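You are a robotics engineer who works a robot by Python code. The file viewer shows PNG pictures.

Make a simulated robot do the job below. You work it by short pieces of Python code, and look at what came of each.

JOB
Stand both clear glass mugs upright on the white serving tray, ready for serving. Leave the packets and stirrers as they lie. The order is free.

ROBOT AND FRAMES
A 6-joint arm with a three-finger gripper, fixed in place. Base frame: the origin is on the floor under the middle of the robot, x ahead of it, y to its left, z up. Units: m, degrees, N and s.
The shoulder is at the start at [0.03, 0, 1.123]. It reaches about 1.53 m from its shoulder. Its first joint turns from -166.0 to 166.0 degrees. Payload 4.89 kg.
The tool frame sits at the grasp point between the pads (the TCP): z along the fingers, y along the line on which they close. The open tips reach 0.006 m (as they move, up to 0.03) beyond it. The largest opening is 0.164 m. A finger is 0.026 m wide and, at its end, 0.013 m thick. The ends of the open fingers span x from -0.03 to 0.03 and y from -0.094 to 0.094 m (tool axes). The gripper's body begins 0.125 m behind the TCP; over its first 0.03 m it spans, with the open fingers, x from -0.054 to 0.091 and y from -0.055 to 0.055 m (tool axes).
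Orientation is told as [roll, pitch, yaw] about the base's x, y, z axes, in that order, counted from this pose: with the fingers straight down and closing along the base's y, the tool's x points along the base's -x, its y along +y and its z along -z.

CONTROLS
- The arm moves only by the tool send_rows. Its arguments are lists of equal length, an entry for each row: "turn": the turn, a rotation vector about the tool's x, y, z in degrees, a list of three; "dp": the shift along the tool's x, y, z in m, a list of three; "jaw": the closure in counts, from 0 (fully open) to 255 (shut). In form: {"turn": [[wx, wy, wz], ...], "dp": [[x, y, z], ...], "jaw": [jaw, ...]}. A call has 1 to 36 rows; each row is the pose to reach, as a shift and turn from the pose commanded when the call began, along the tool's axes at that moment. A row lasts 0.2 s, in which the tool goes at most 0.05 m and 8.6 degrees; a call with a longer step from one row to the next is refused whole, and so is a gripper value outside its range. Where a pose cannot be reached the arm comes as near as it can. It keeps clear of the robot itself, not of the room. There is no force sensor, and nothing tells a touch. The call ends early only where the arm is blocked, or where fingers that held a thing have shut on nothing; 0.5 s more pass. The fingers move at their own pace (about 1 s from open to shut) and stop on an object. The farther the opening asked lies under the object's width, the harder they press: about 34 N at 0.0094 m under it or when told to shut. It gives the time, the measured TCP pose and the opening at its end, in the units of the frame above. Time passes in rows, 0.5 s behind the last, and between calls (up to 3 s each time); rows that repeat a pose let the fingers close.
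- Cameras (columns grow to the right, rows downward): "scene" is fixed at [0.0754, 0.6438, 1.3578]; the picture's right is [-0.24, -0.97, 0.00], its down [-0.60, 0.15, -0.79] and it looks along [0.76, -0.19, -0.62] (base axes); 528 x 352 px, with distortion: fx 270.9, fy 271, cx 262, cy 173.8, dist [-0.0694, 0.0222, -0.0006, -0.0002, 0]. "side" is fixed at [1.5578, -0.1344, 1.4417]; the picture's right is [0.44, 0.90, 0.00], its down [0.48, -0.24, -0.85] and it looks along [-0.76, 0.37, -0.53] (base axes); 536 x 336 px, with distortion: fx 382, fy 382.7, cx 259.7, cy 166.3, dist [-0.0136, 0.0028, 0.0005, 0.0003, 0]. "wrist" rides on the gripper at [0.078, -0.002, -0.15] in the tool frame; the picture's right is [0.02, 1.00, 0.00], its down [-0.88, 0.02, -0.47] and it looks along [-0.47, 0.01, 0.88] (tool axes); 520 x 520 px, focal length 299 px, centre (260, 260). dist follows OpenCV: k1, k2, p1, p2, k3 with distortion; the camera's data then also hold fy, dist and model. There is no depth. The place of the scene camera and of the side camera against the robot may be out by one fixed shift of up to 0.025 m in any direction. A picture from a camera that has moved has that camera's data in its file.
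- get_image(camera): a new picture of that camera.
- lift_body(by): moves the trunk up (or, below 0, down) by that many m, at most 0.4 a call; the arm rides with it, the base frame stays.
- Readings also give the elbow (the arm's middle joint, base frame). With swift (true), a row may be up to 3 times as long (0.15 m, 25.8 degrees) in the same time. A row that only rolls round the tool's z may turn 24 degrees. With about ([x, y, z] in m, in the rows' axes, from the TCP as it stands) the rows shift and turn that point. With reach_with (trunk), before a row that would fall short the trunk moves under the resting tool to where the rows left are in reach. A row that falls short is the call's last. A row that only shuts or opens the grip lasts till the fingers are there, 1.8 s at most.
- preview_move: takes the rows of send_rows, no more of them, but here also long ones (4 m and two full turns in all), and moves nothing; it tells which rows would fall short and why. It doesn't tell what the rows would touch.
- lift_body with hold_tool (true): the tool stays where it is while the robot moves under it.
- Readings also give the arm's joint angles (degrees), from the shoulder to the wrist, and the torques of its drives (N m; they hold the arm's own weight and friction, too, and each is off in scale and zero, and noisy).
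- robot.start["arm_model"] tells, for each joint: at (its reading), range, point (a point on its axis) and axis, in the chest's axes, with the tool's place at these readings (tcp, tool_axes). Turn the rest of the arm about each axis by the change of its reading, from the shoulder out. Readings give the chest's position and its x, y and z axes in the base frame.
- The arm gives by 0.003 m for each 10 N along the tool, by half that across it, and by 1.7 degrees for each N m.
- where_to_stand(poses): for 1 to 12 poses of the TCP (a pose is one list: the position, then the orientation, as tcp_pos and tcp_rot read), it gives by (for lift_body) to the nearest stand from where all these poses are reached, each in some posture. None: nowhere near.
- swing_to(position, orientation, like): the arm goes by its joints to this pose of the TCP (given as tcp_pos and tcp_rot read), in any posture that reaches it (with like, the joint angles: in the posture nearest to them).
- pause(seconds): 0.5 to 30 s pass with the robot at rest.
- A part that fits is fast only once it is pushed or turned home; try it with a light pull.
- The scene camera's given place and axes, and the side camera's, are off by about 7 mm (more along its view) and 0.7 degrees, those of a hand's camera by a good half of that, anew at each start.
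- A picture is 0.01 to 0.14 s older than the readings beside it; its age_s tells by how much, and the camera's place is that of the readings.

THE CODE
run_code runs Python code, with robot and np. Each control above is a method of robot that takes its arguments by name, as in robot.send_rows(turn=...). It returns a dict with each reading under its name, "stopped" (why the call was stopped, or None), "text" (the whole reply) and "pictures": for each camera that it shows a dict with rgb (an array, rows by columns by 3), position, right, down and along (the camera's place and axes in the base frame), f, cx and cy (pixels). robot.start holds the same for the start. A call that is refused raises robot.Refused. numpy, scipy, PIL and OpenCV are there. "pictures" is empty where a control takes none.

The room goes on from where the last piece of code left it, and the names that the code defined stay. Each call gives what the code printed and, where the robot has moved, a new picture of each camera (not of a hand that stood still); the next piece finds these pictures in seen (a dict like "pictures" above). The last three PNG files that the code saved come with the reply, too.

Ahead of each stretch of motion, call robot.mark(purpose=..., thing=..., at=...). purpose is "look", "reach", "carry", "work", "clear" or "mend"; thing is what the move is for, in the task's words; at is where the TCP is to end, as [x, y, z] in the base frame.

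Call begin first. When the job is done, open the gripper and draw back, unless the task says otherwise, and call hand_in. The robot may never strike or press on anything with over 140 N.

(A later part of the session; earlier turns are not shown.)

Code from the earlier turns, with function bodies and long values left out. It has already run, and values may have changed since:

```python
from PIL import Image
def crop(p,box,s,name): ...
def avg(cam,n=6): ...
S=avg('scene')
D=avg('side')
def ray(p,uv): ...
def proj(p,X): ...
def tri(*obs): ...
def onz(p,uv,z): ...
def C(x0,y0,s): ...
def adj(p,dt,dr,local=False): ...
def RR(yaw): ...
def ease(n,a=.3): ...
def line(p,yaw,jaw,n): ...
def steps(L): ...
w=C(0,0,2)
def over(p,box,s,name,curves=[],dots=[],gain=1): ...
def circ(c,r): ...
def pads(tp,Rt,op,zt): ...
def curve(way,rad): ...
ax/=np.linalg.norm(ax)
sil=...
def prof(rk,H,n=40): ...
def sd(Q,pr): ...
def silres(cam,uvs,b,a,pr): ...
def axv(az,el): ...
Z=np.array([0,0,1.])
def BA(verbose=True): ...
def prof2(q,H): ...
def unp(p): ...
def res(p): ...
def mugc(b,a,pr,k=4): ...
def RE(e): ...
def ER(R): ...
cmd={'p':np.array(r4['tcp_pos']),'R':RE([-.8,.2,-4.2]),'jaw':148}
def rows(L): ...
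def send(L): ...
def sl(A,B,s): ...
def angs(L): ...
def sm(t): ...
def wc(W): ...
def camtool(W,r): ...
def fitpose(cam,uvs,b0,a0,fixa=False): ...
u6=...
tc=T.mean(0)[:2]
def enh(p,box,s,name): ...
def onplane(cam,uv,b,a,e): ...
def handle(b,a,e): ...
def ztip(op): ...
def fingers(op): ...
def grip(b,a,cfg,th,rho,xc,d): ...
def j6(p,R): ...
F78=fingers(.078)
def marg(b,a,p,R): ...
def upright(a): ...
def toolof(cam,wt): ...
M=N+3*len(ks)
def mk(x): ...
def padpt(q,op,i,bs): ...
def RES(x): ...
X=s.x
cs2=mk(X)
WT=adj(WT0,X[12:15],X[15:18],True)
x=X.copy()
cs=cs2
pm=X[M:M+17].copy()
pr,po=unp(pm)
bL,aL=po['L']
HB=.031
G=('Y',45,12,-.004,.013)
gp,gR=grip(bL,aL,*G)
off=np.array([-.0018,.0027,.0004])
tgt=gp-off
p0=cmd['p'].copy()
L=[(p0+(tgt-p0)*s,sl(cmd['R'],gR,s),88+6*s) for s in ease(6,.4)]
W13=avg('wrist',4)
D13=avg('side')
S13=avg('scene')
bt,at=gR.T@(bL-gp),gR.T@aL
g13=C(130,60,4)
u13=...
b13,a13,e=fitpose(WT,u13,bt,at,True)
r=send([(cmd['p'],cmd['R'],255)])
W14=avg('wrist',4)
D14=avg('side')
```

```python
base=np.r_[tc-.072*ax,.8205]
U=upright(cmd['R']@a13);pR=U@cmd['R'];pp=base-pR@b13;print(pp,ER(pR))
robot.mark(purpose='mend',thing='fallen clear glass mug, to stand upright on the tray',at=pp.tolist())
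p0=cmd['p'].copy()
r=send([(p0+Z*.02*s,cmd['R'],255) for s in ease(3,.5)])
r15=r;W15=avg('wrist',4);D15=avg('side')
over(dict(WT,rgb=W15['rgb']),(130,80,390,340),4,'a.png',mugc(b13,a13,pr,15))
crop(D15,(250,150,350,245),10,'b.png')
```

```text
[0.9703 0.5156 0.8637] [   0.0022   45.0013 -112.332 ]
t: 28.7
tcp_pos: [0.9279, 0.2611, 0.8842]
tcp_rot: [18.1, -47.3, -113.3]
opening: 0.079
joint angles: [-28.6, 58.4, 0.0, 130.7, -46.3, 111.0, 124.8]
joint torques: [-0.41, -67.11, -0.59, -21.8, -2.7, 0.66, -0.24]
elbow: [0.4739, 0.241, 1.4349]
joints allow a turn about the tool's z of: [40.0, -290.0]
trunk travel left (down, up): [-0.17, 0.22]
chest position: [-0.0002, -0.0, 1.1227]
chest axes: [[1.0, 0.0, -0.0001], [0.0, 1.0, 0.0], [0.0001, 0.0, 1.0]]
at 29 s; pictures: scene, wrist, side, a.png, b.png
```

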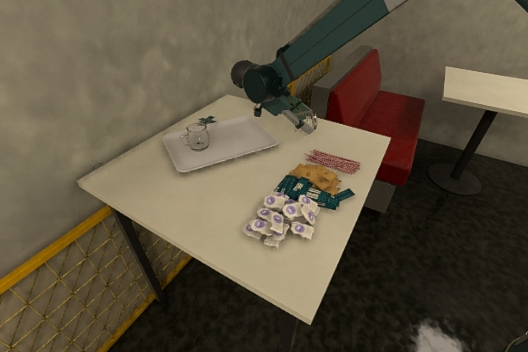

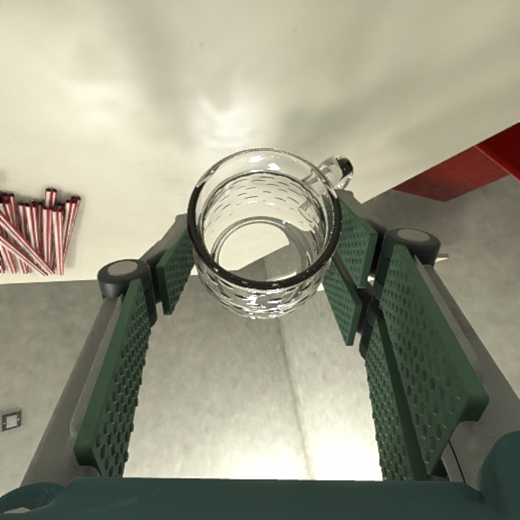

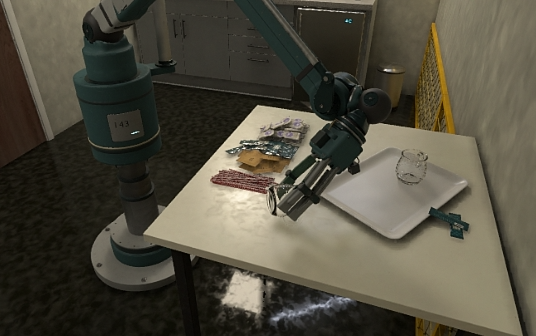

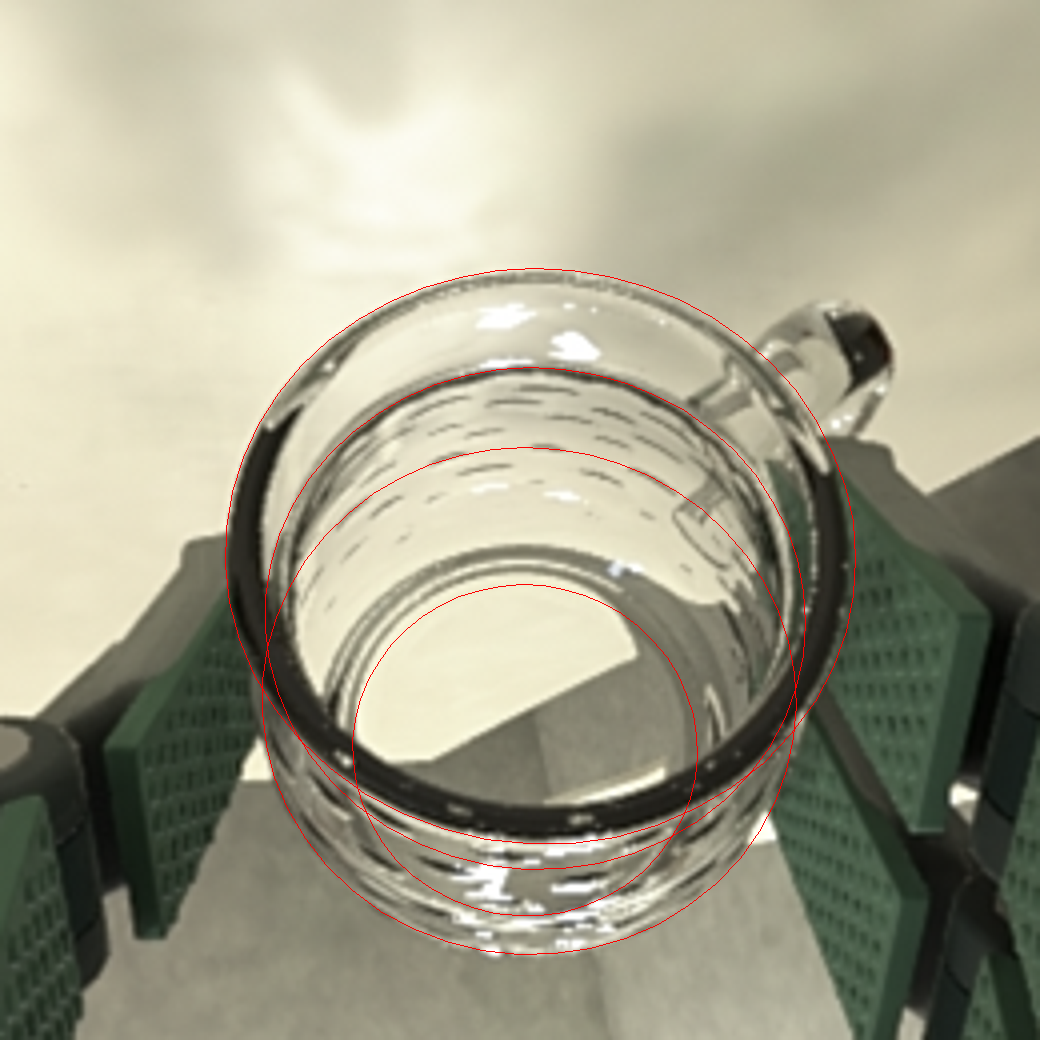

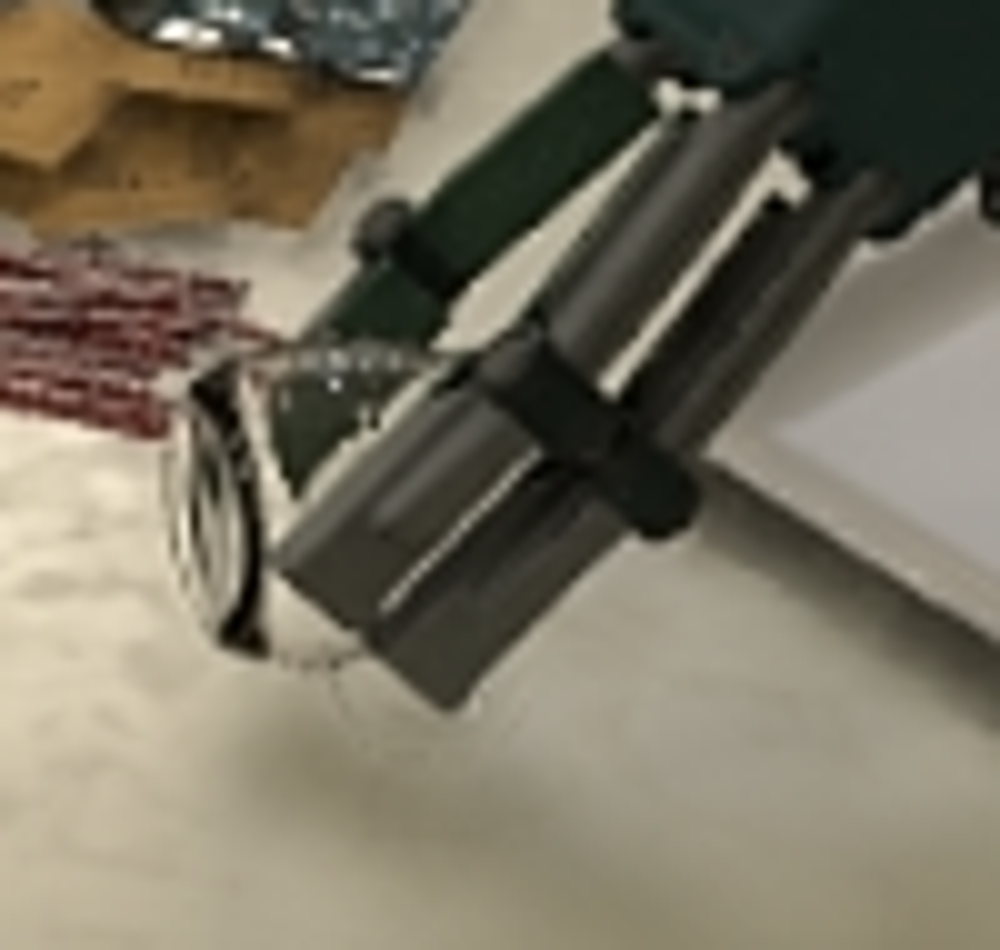

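```python
hov=pp+Z*.02
f=curve([cmd['p'],cmd['p']+[.005,.03,.033],np.r_[pp[:2],.917],hov],[(.04,.07),(.07,.03)])
L=[]
n=18
for s,t in zip(ease(n,.35),np.r_[ease(n-1,.3),1]):L.append((f(s),sl(cmd['R'],pR,t),255))
print(steps(L),angs(L))
MP=np.vstack(mugc(b13,a13,pr,3)+[F78]);CB=np.array([[.115,0,-.15],[.091,.055,-.125],[.091,-.055,-.125],[-.07,.055,-.125],[-.07,-.055,-.125]])
for p,R,j in L:
    Q=p+MP@R.T;Cq=p+CB@R.T
    print(p,Q[:,2].min().round(3),Cq[:,2].min().round(3),np.linalg.norm(Q[:,:2]-[.938,.658],axis=1).min().round(3),j6(p,R).round(0))
pv=robot.preview_move(**rows(L))['text'];print(pv)
if 'every row' in pv and angs(L).max()<8.5:
    r=send(L)
    r16=r;W16=avg('wrist',4);D16=avg('side');S16=avg('scene')
    print(cmd['p'],ER(cmd['R']))
    over(dict(WT,rgb=W16['rgb']),(0,0,520,520),2,'a.png',mugc(b13,a13,pr,15))
    crop(D16,(310,130,450,245),8,'b.png');crop(S16,(170,85,300,180),8,'c.png')
```

```text
[0.0026 0.0077 0.0123 0.0161 0.0189 0.0206 0.0211 0.0211 0.0211 0.0211
 0.0211 0.0211 0.0206 0.0189 0.016  0.0121 0.0076 0.0026] [1.0858 3.1369 4.8928 6.1883 6.9013 7.0468 7.0469 7.0469 7.0469 7.0469
 7.0469 7.0468 6.8979 6.1796 4.8796 3.1205 1.0676 0.    ]
[0.9297 0.2637 0.8858] 0.84 0.891 0.35 110.0
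[0.9306 0.269  0.8912] 0.845 0.905 0.345 109.0
[0.9322 0.2786 0.8987] 0.851 0.925 0.334 106.0
[0.9345 0.2928 0.906 ] 0.857 0.949 0.317 103.0
[0.9374 0.3106 0.9117] 0.861 0.972 0.296 99.0
[0.9406 0.3306 0.9152] 0.863 0.992 0.274 95.0
[0.9439 0.3514 0.9167] 0.863 1.009 0.251 91.0
[0.9473 0.3722 0.9169] 0.861 1.024 0.23 87.0
[0.9506 0.393  0.9169] 0.861 1.03 0.209 82.0
[0.954  0.4138 0.9169] 0.861 1.021 0.189 78.0
[0.9573 0.4346 0.9169] 0.862 1.011 0.17 75.0
[0.9606 0.4553 0.9168] 0.863 0.999 0.152 71.0
[0.9639 0.4756 0.9152] 0.864 0.985 0.136 68.0
[0.9668 0.4938 0.9112] 0.863 0.969 0.12 65.0
[0.969  0.5078 0.9038] 0.858 0.952 0.105 63.0
[0.9701 0.5146 0.8938] 0.85 0.935 0.097 62.0
[0.9703 0.5156 0.8863] 0.843 0.925 0.096 61.0
[0.9703 0.5156 0.8837] 0.84 0.923 0.096 61.0
every row is in reach
t: 32.7
tcp_pos: [0.9696, 0.5166, 0.8836]
tcp_rot: [0.1, 44.6, -112.0]
opening: 0.079
joint angles: [-20.6, 50.2, 0.0, 138.2, 35.9, 61.5, 123.2]
joint torques: [-1.8, -63.9, -0.74, -23.08, 1.82, -1.72, -0.29]
elbow: [0.4586, 0.1624, 1.5011]
joints allow a turn about the tool's z of: [50.0, -290.0]
trunk travel left (down, up): [-0.17, 0.22]
chest position: [-0.0002, -0.0, 1.1227]
chest axes: [[1.0, 0.0, -0.0001], [0.0, 1.0, 0.0], [0.0001, 0.0, 1.0]]
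[0.9703 0.5156 0.8837] [   0.0022   45.0013 -112.332 ]
at 33 s; pictures: scene, wrist, side, a.png, b.png, c.png
```

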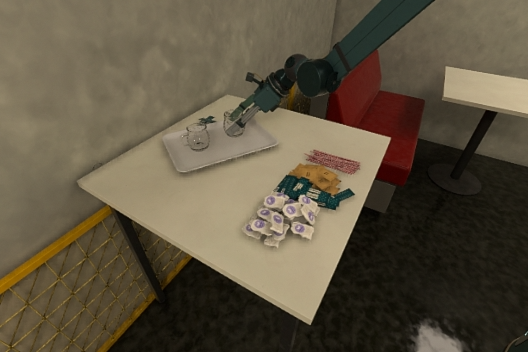

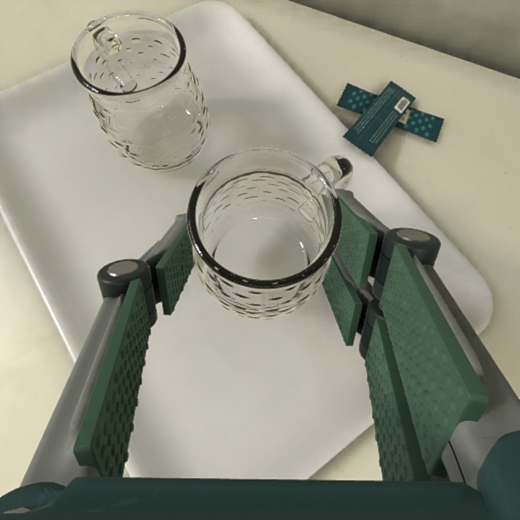

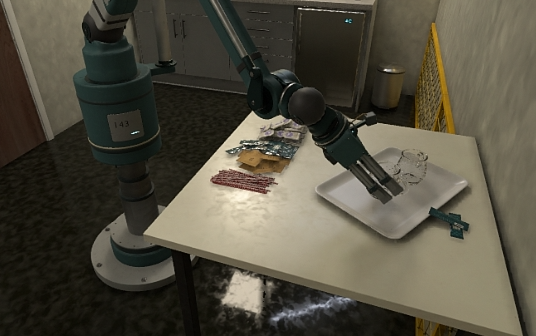

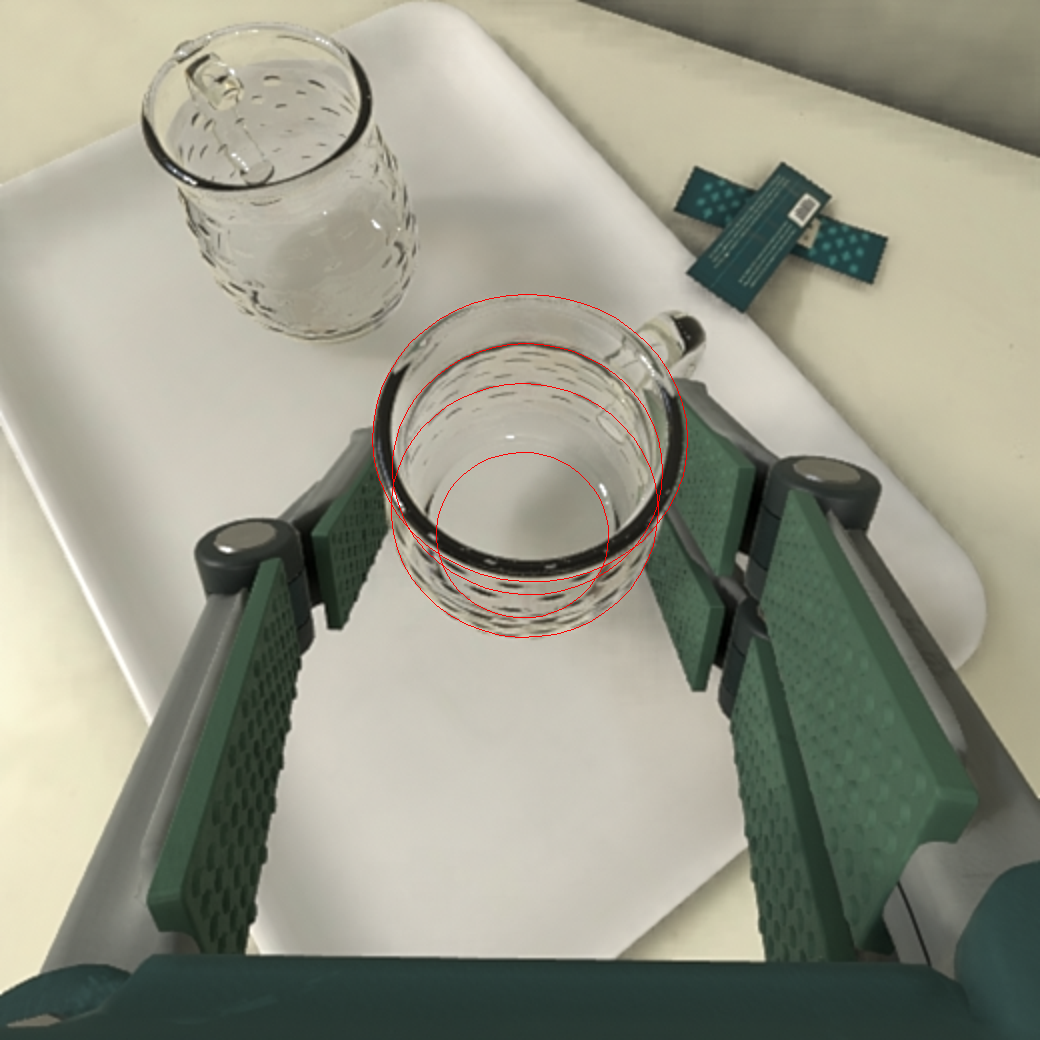

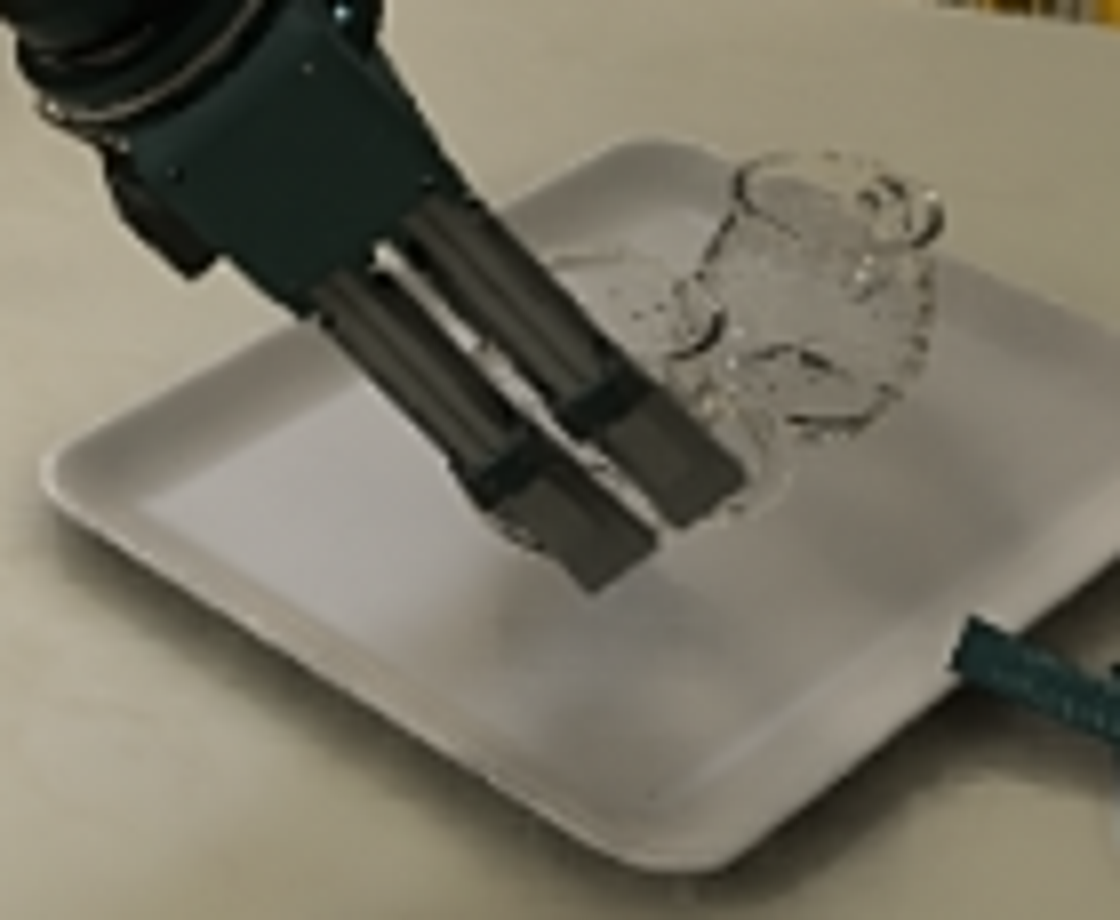

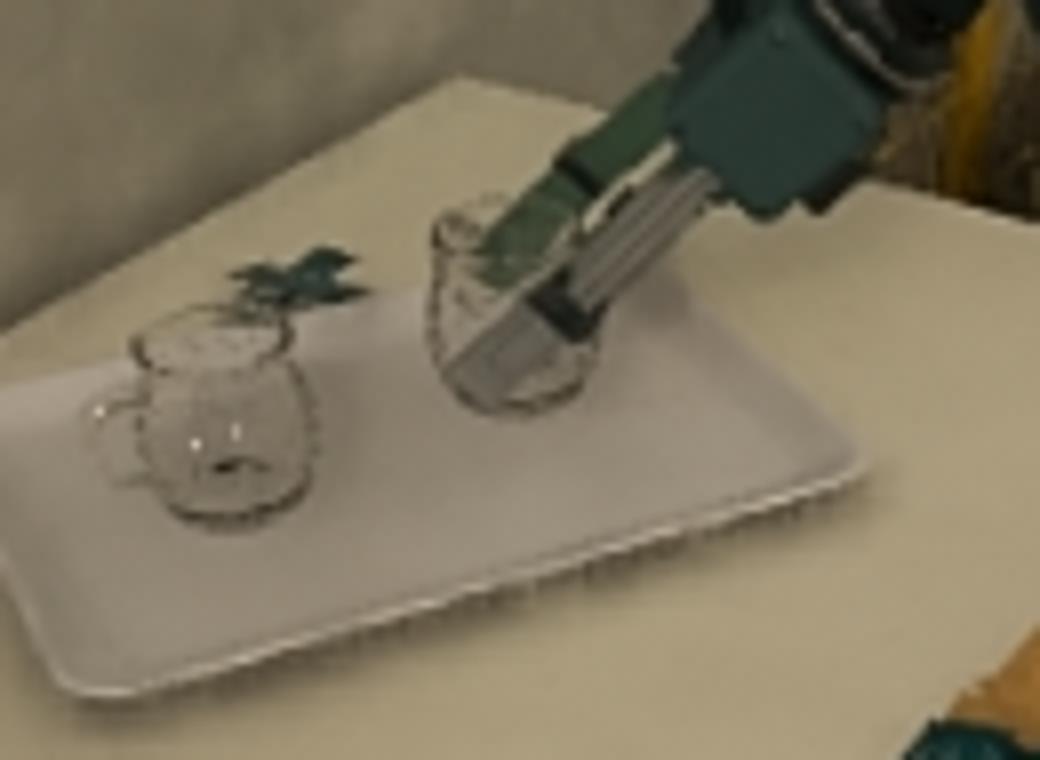

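```python
uB=[w(*q) for q in[(141,120),(152,75),(205,35),(265,22),(325,35),(365,70),(375,120),(400,175),(420,240),(408,290),(370,330),(320,341),(265,325),(220,285),(195,240),(178,195),(155,165)]]
Rm=RE(r16['tcp_rot']);up=Rm.T@Z
b0=Rm.T@(np.array([.938,.658,.82])-r16['tcp_pos'])
for fx in(True,False):
    bB,aB,e=fitpose(WT,uB,b0,up,fx);print(Rm@bB+r16['tcp_pos'],Rm@aB,e,'gap',(b13-bB)@up,(b13-bB)@(cmd['R'].T@Z))
print(Rm@a13,Rm@b13+r16['tcp_pos'])
```

```text
[0.9382 0.6613 0.8218] [-0.0001 -0.      1.    ] 0.000680381069832094 gap 0.018517882326088992 0.017597832650657987
[0.9389 0.6632 0.8224] [-0.0121 -0.0749  0.9971] 0.000427721014966227 gap 0.017924930501868462 0.016990942711267155
[0.0015 0.0069 1.    ] [0.9721 0.5216 0.8404]
at 33 s; pictures: none, as the robot has not moved
```

```python
p0=cmd['p'].copy();pp=p0-Z*.019
robot.mark(purpose='mend',thing='fallen clear glass mug, to stand upright on the tray',at=pp.tolist())
r=send([(p0+(pp-p0)*s,cmd['R'],255) for s in(.2,.55,.85,1)])
r17=r;W17=avg('wrist',4);D17=avg('side')
over(dict(WT,rgb=W17['rgb']),(130,80,390,340),4,'a.png',mugc(b13,a13,pr,15))
crop(D17,(330,140,440,230),9,'b.png')
```

```text
t: 33.6
tcp_pos: [0.9684, 0.517, 0.8656]
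tcp_rot: [0.2, 44.9, -111.9]
opening: 0.079
joint angles: [-20.6, 51.4, 0.0, 139.6, 36.1, 61.3, 123.1]
joint torques: [-0.81, -61.27, 0.7, -21.35, 0.82, -0.95, -0.26]
elbow: [0.4643, 0.1631, 1.492]
joints allow a turn about the tool's z of: [50.0, -290.0]
trunk travel left (down, up): [-0.17, 0.22]
chest position: [-0.0005, -0.0001, 1.1228]
chest axes: [[1.0, 0.0, 0.0002], [0.0, 1.0, 0.0001], [-0.0002, -0.0001, 1.0]]
at 34 s; pictures: scene, wrist, side, a.png, b.png
```

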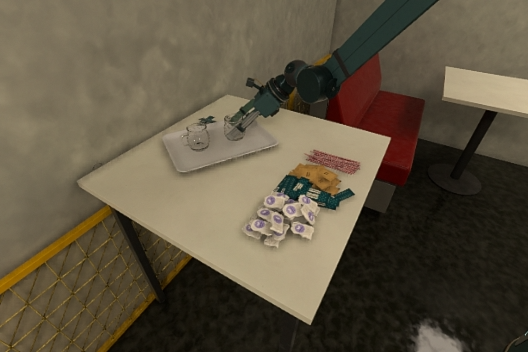

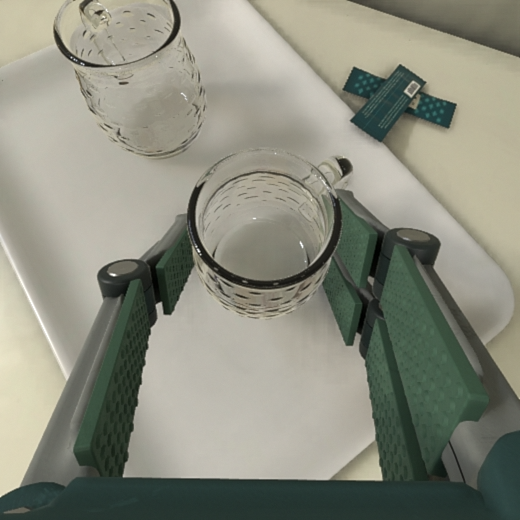

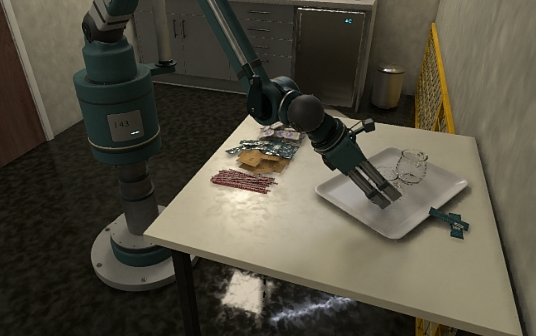

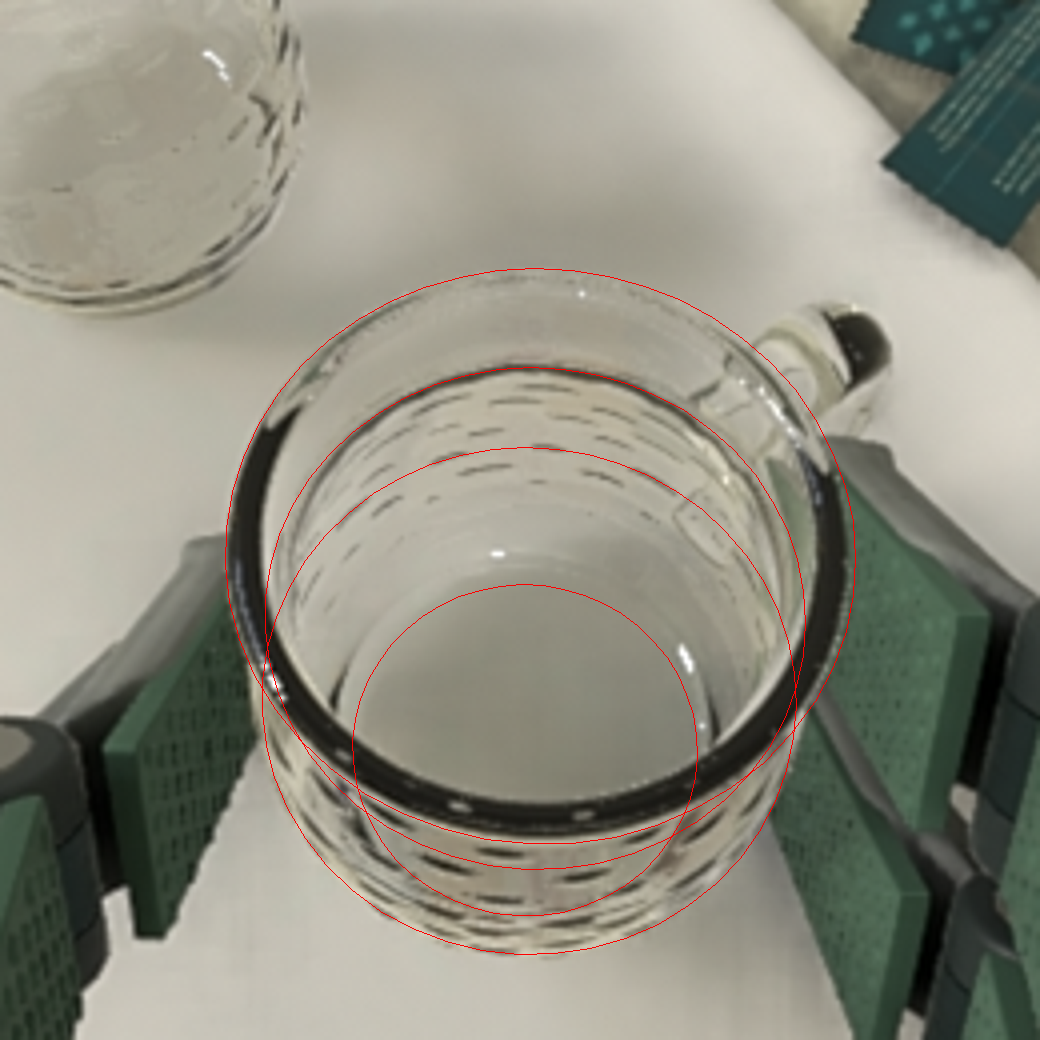

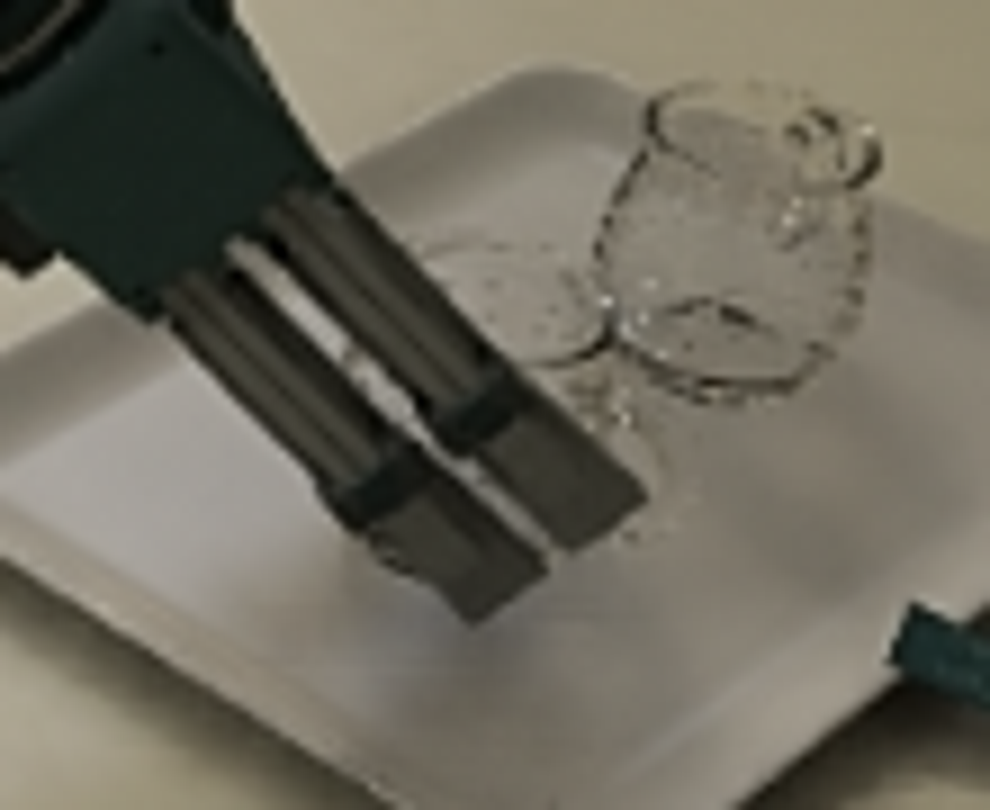

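```python
p0=cmd['p'].copy();zz=cmd['R'][:,2];end=p0-zz*.14+Z*.045
robot.mark(purpose='clear',thing='clear glass mugs on the tray',at=end.tolist())
f=curve([p0,p0-zz*.10,end],[(.04,.04)])
L=[(p0,cmd['R'],78)]+[(f(s),cmd['R'],78) for s in ease(8,.4)]
print(steps(L))
r=send(L)
W18=avg('wrist',4);D18=avg('side');S18=avg('scene')
crop(W18,(0,0,520,520),2,'a.png')
Image.fromarray(np.vstack([D['rgb'][105:275,190:490],D18['rgb'][105:275,190:490]])).resize((1200,1360),Image.BICUBIC).save('b.png')
Image.fromarray(np.vstack([S['rgb'][90:260,150:390],S18['rgb'][90:260,150:390]])).resize((960,1360),Image.BICUBIC).save('c.png')
```

```text
[0.     0.0075 0.0208 0.0292 0.0312 0.0312 0.0291 0.0208 0.0075]
t: 36.3
tcp_pos: [0.9328, 0.4245, 1.0099]
tcp_rot: [0.4, 44.8, -111.9]
opening: 0.1133
joint angles: [-15.7, 37.0, 0.0, 133.4, 38.0, 64.2, 118.8]
joint torques: [-1.36, -55.68, -0.17, -23.37, 1.78, -1.01, -0.37]
elbow: [0.3748, 0.0979, 1.6001]
joints allow a turn about the tool's z of: [50.0, -290.0]
trunk travel left (down, up): [-0.17, 0.22]
chest position: [-0.0002, -0.0, 1.1227]
chest axes: [[1.0, 0.0, -0.0001], [0.0, 1.0, 0.0], [0.0001, 0.0, 1.0]]
at 36 s; pictures: scene, wrist, side, a.png, b.png, c.png
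```

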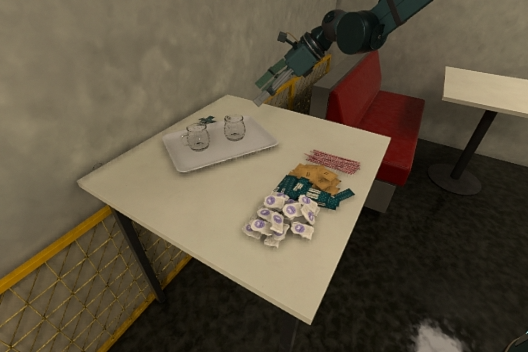

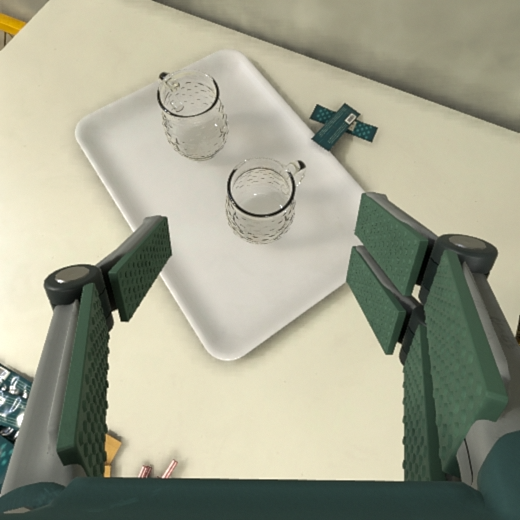

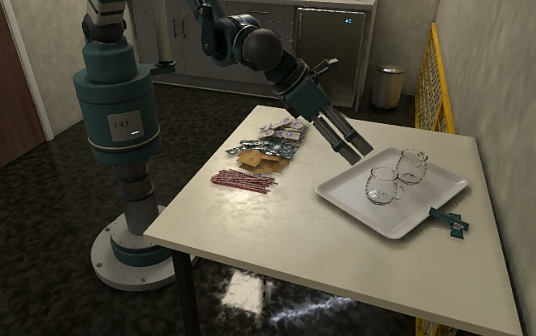

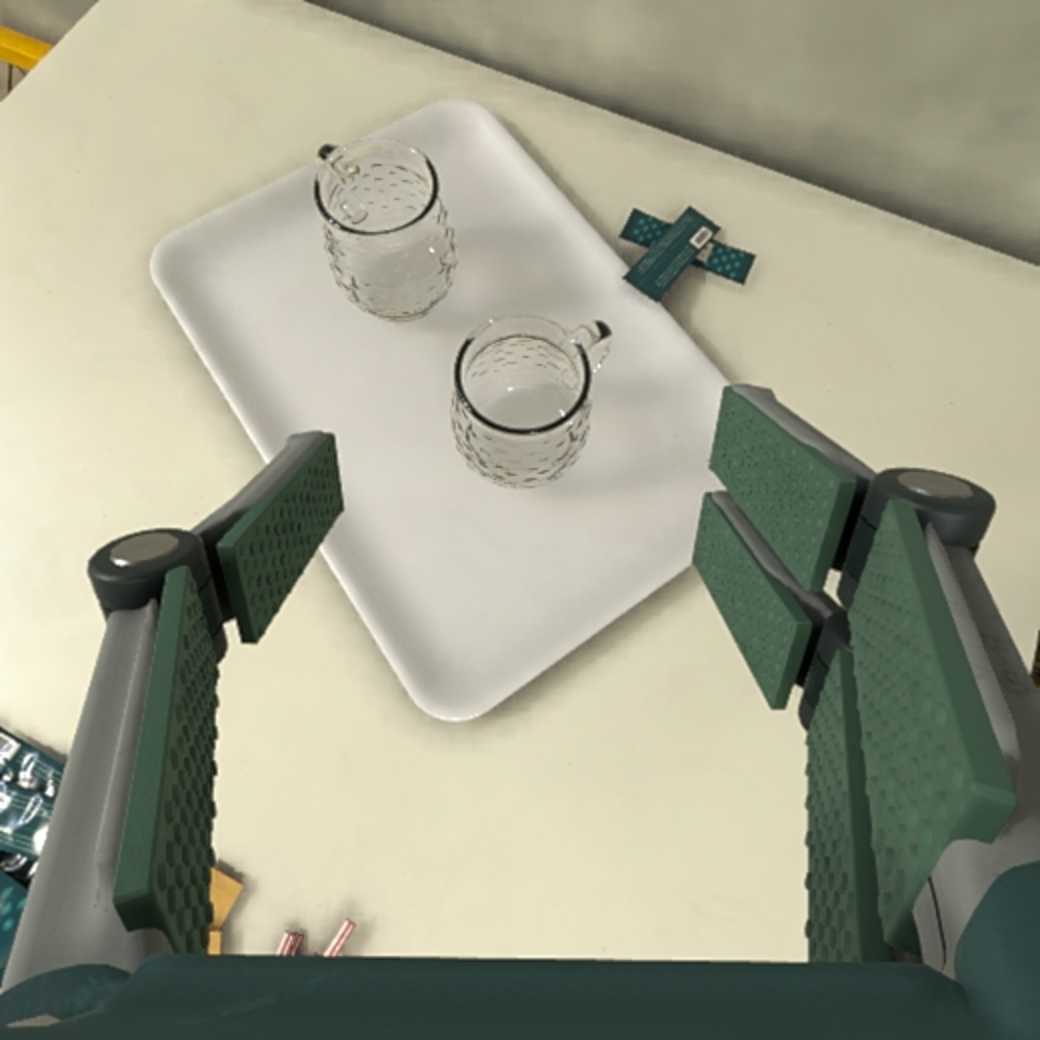

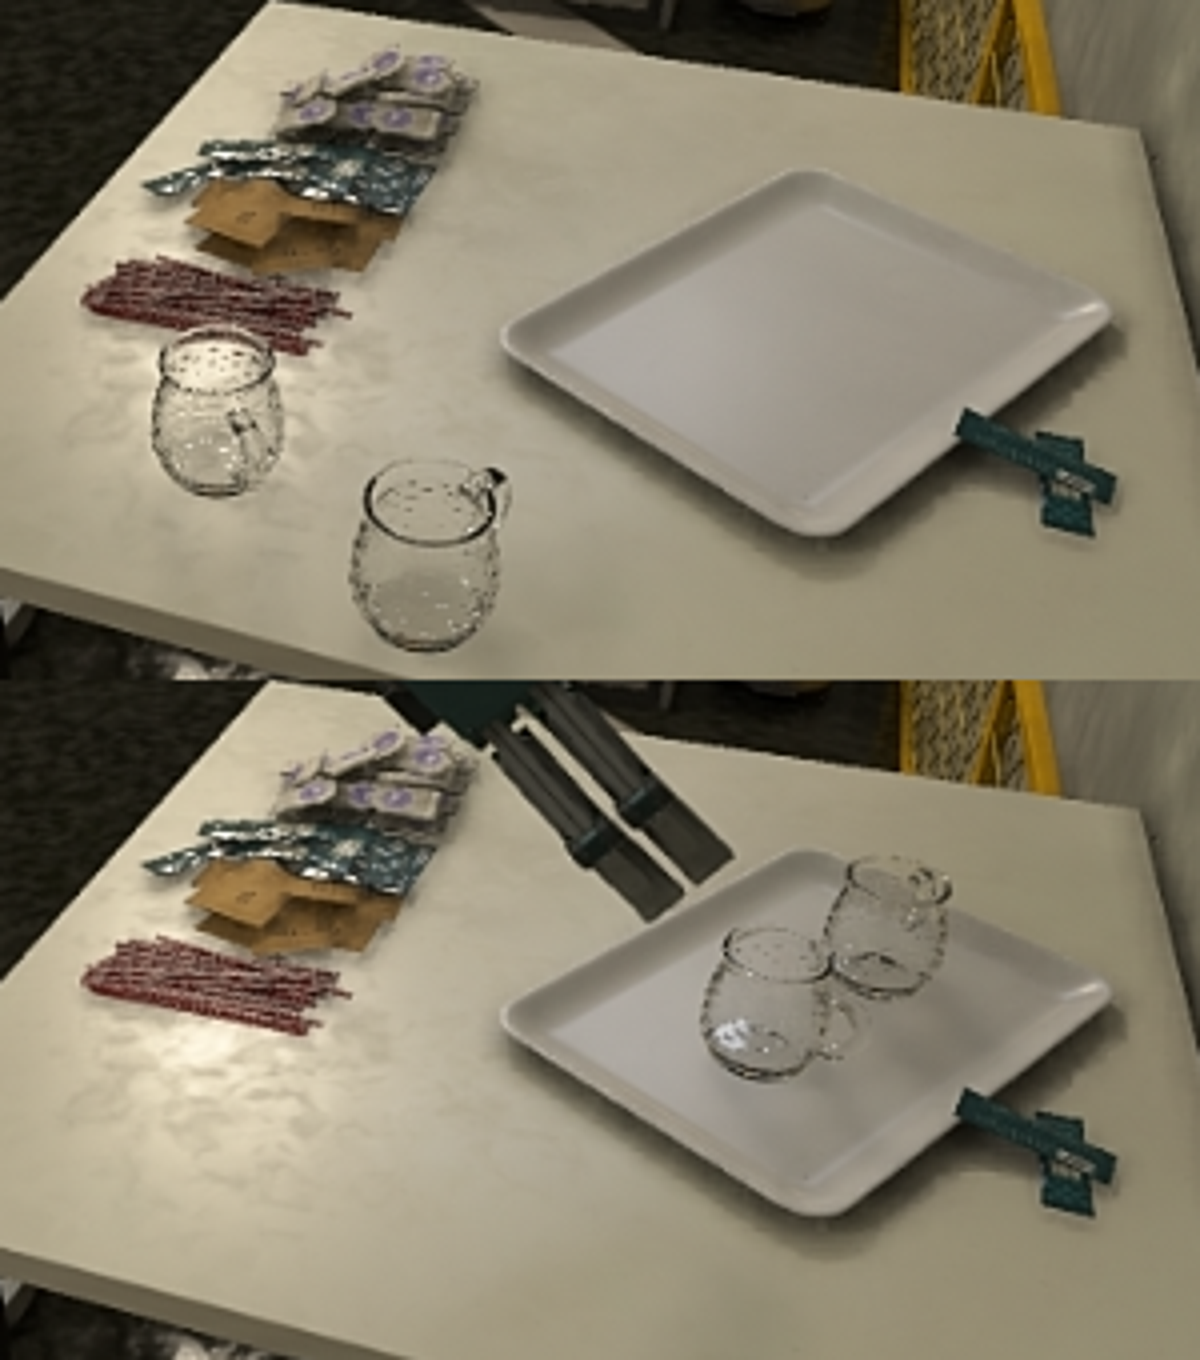

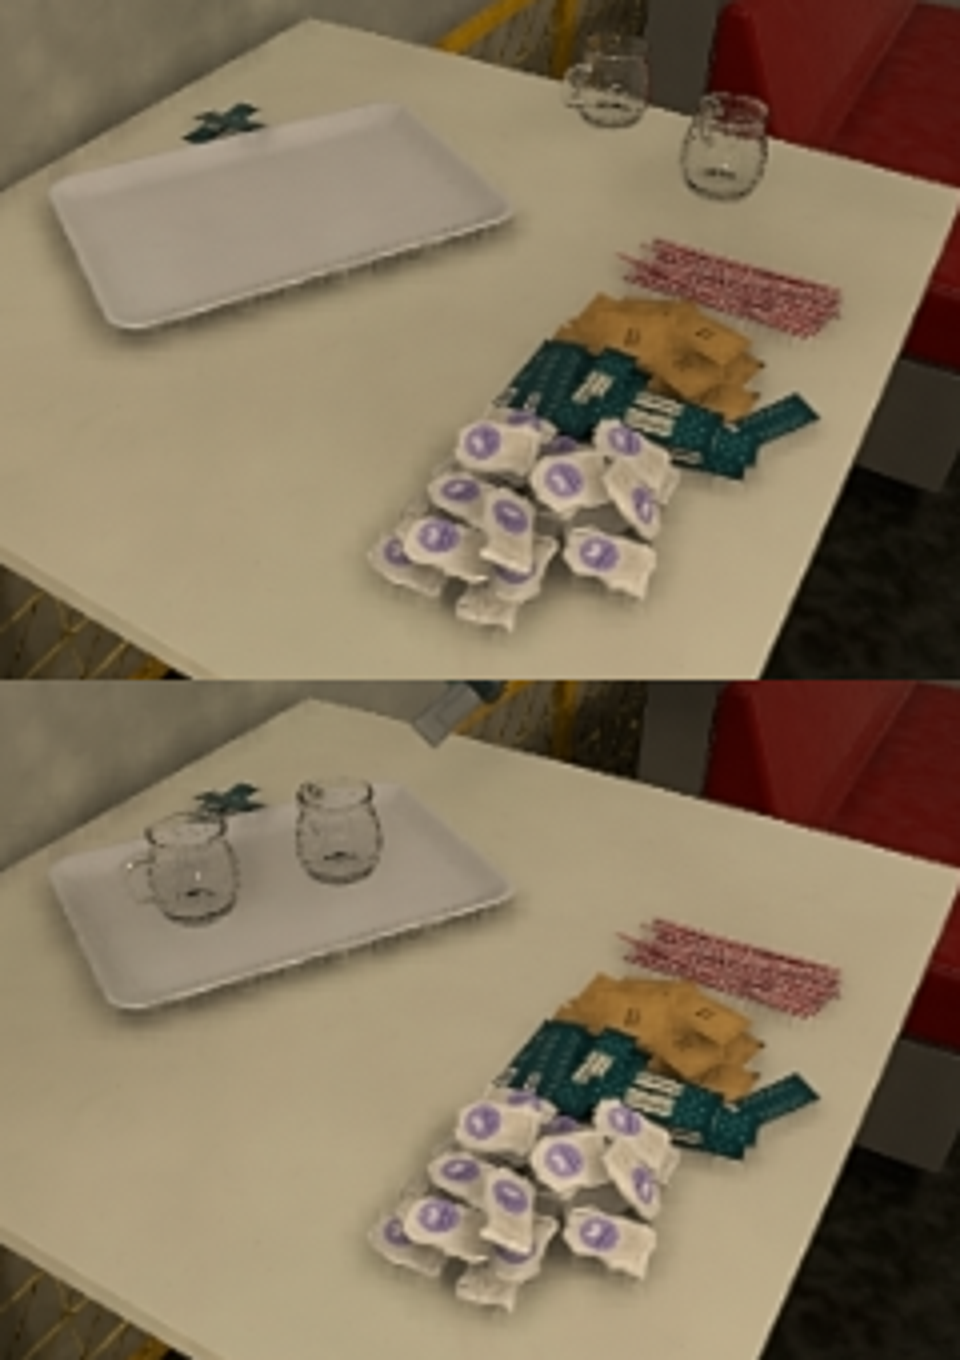

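Request:
hand_in()

```text
Handed in.
```

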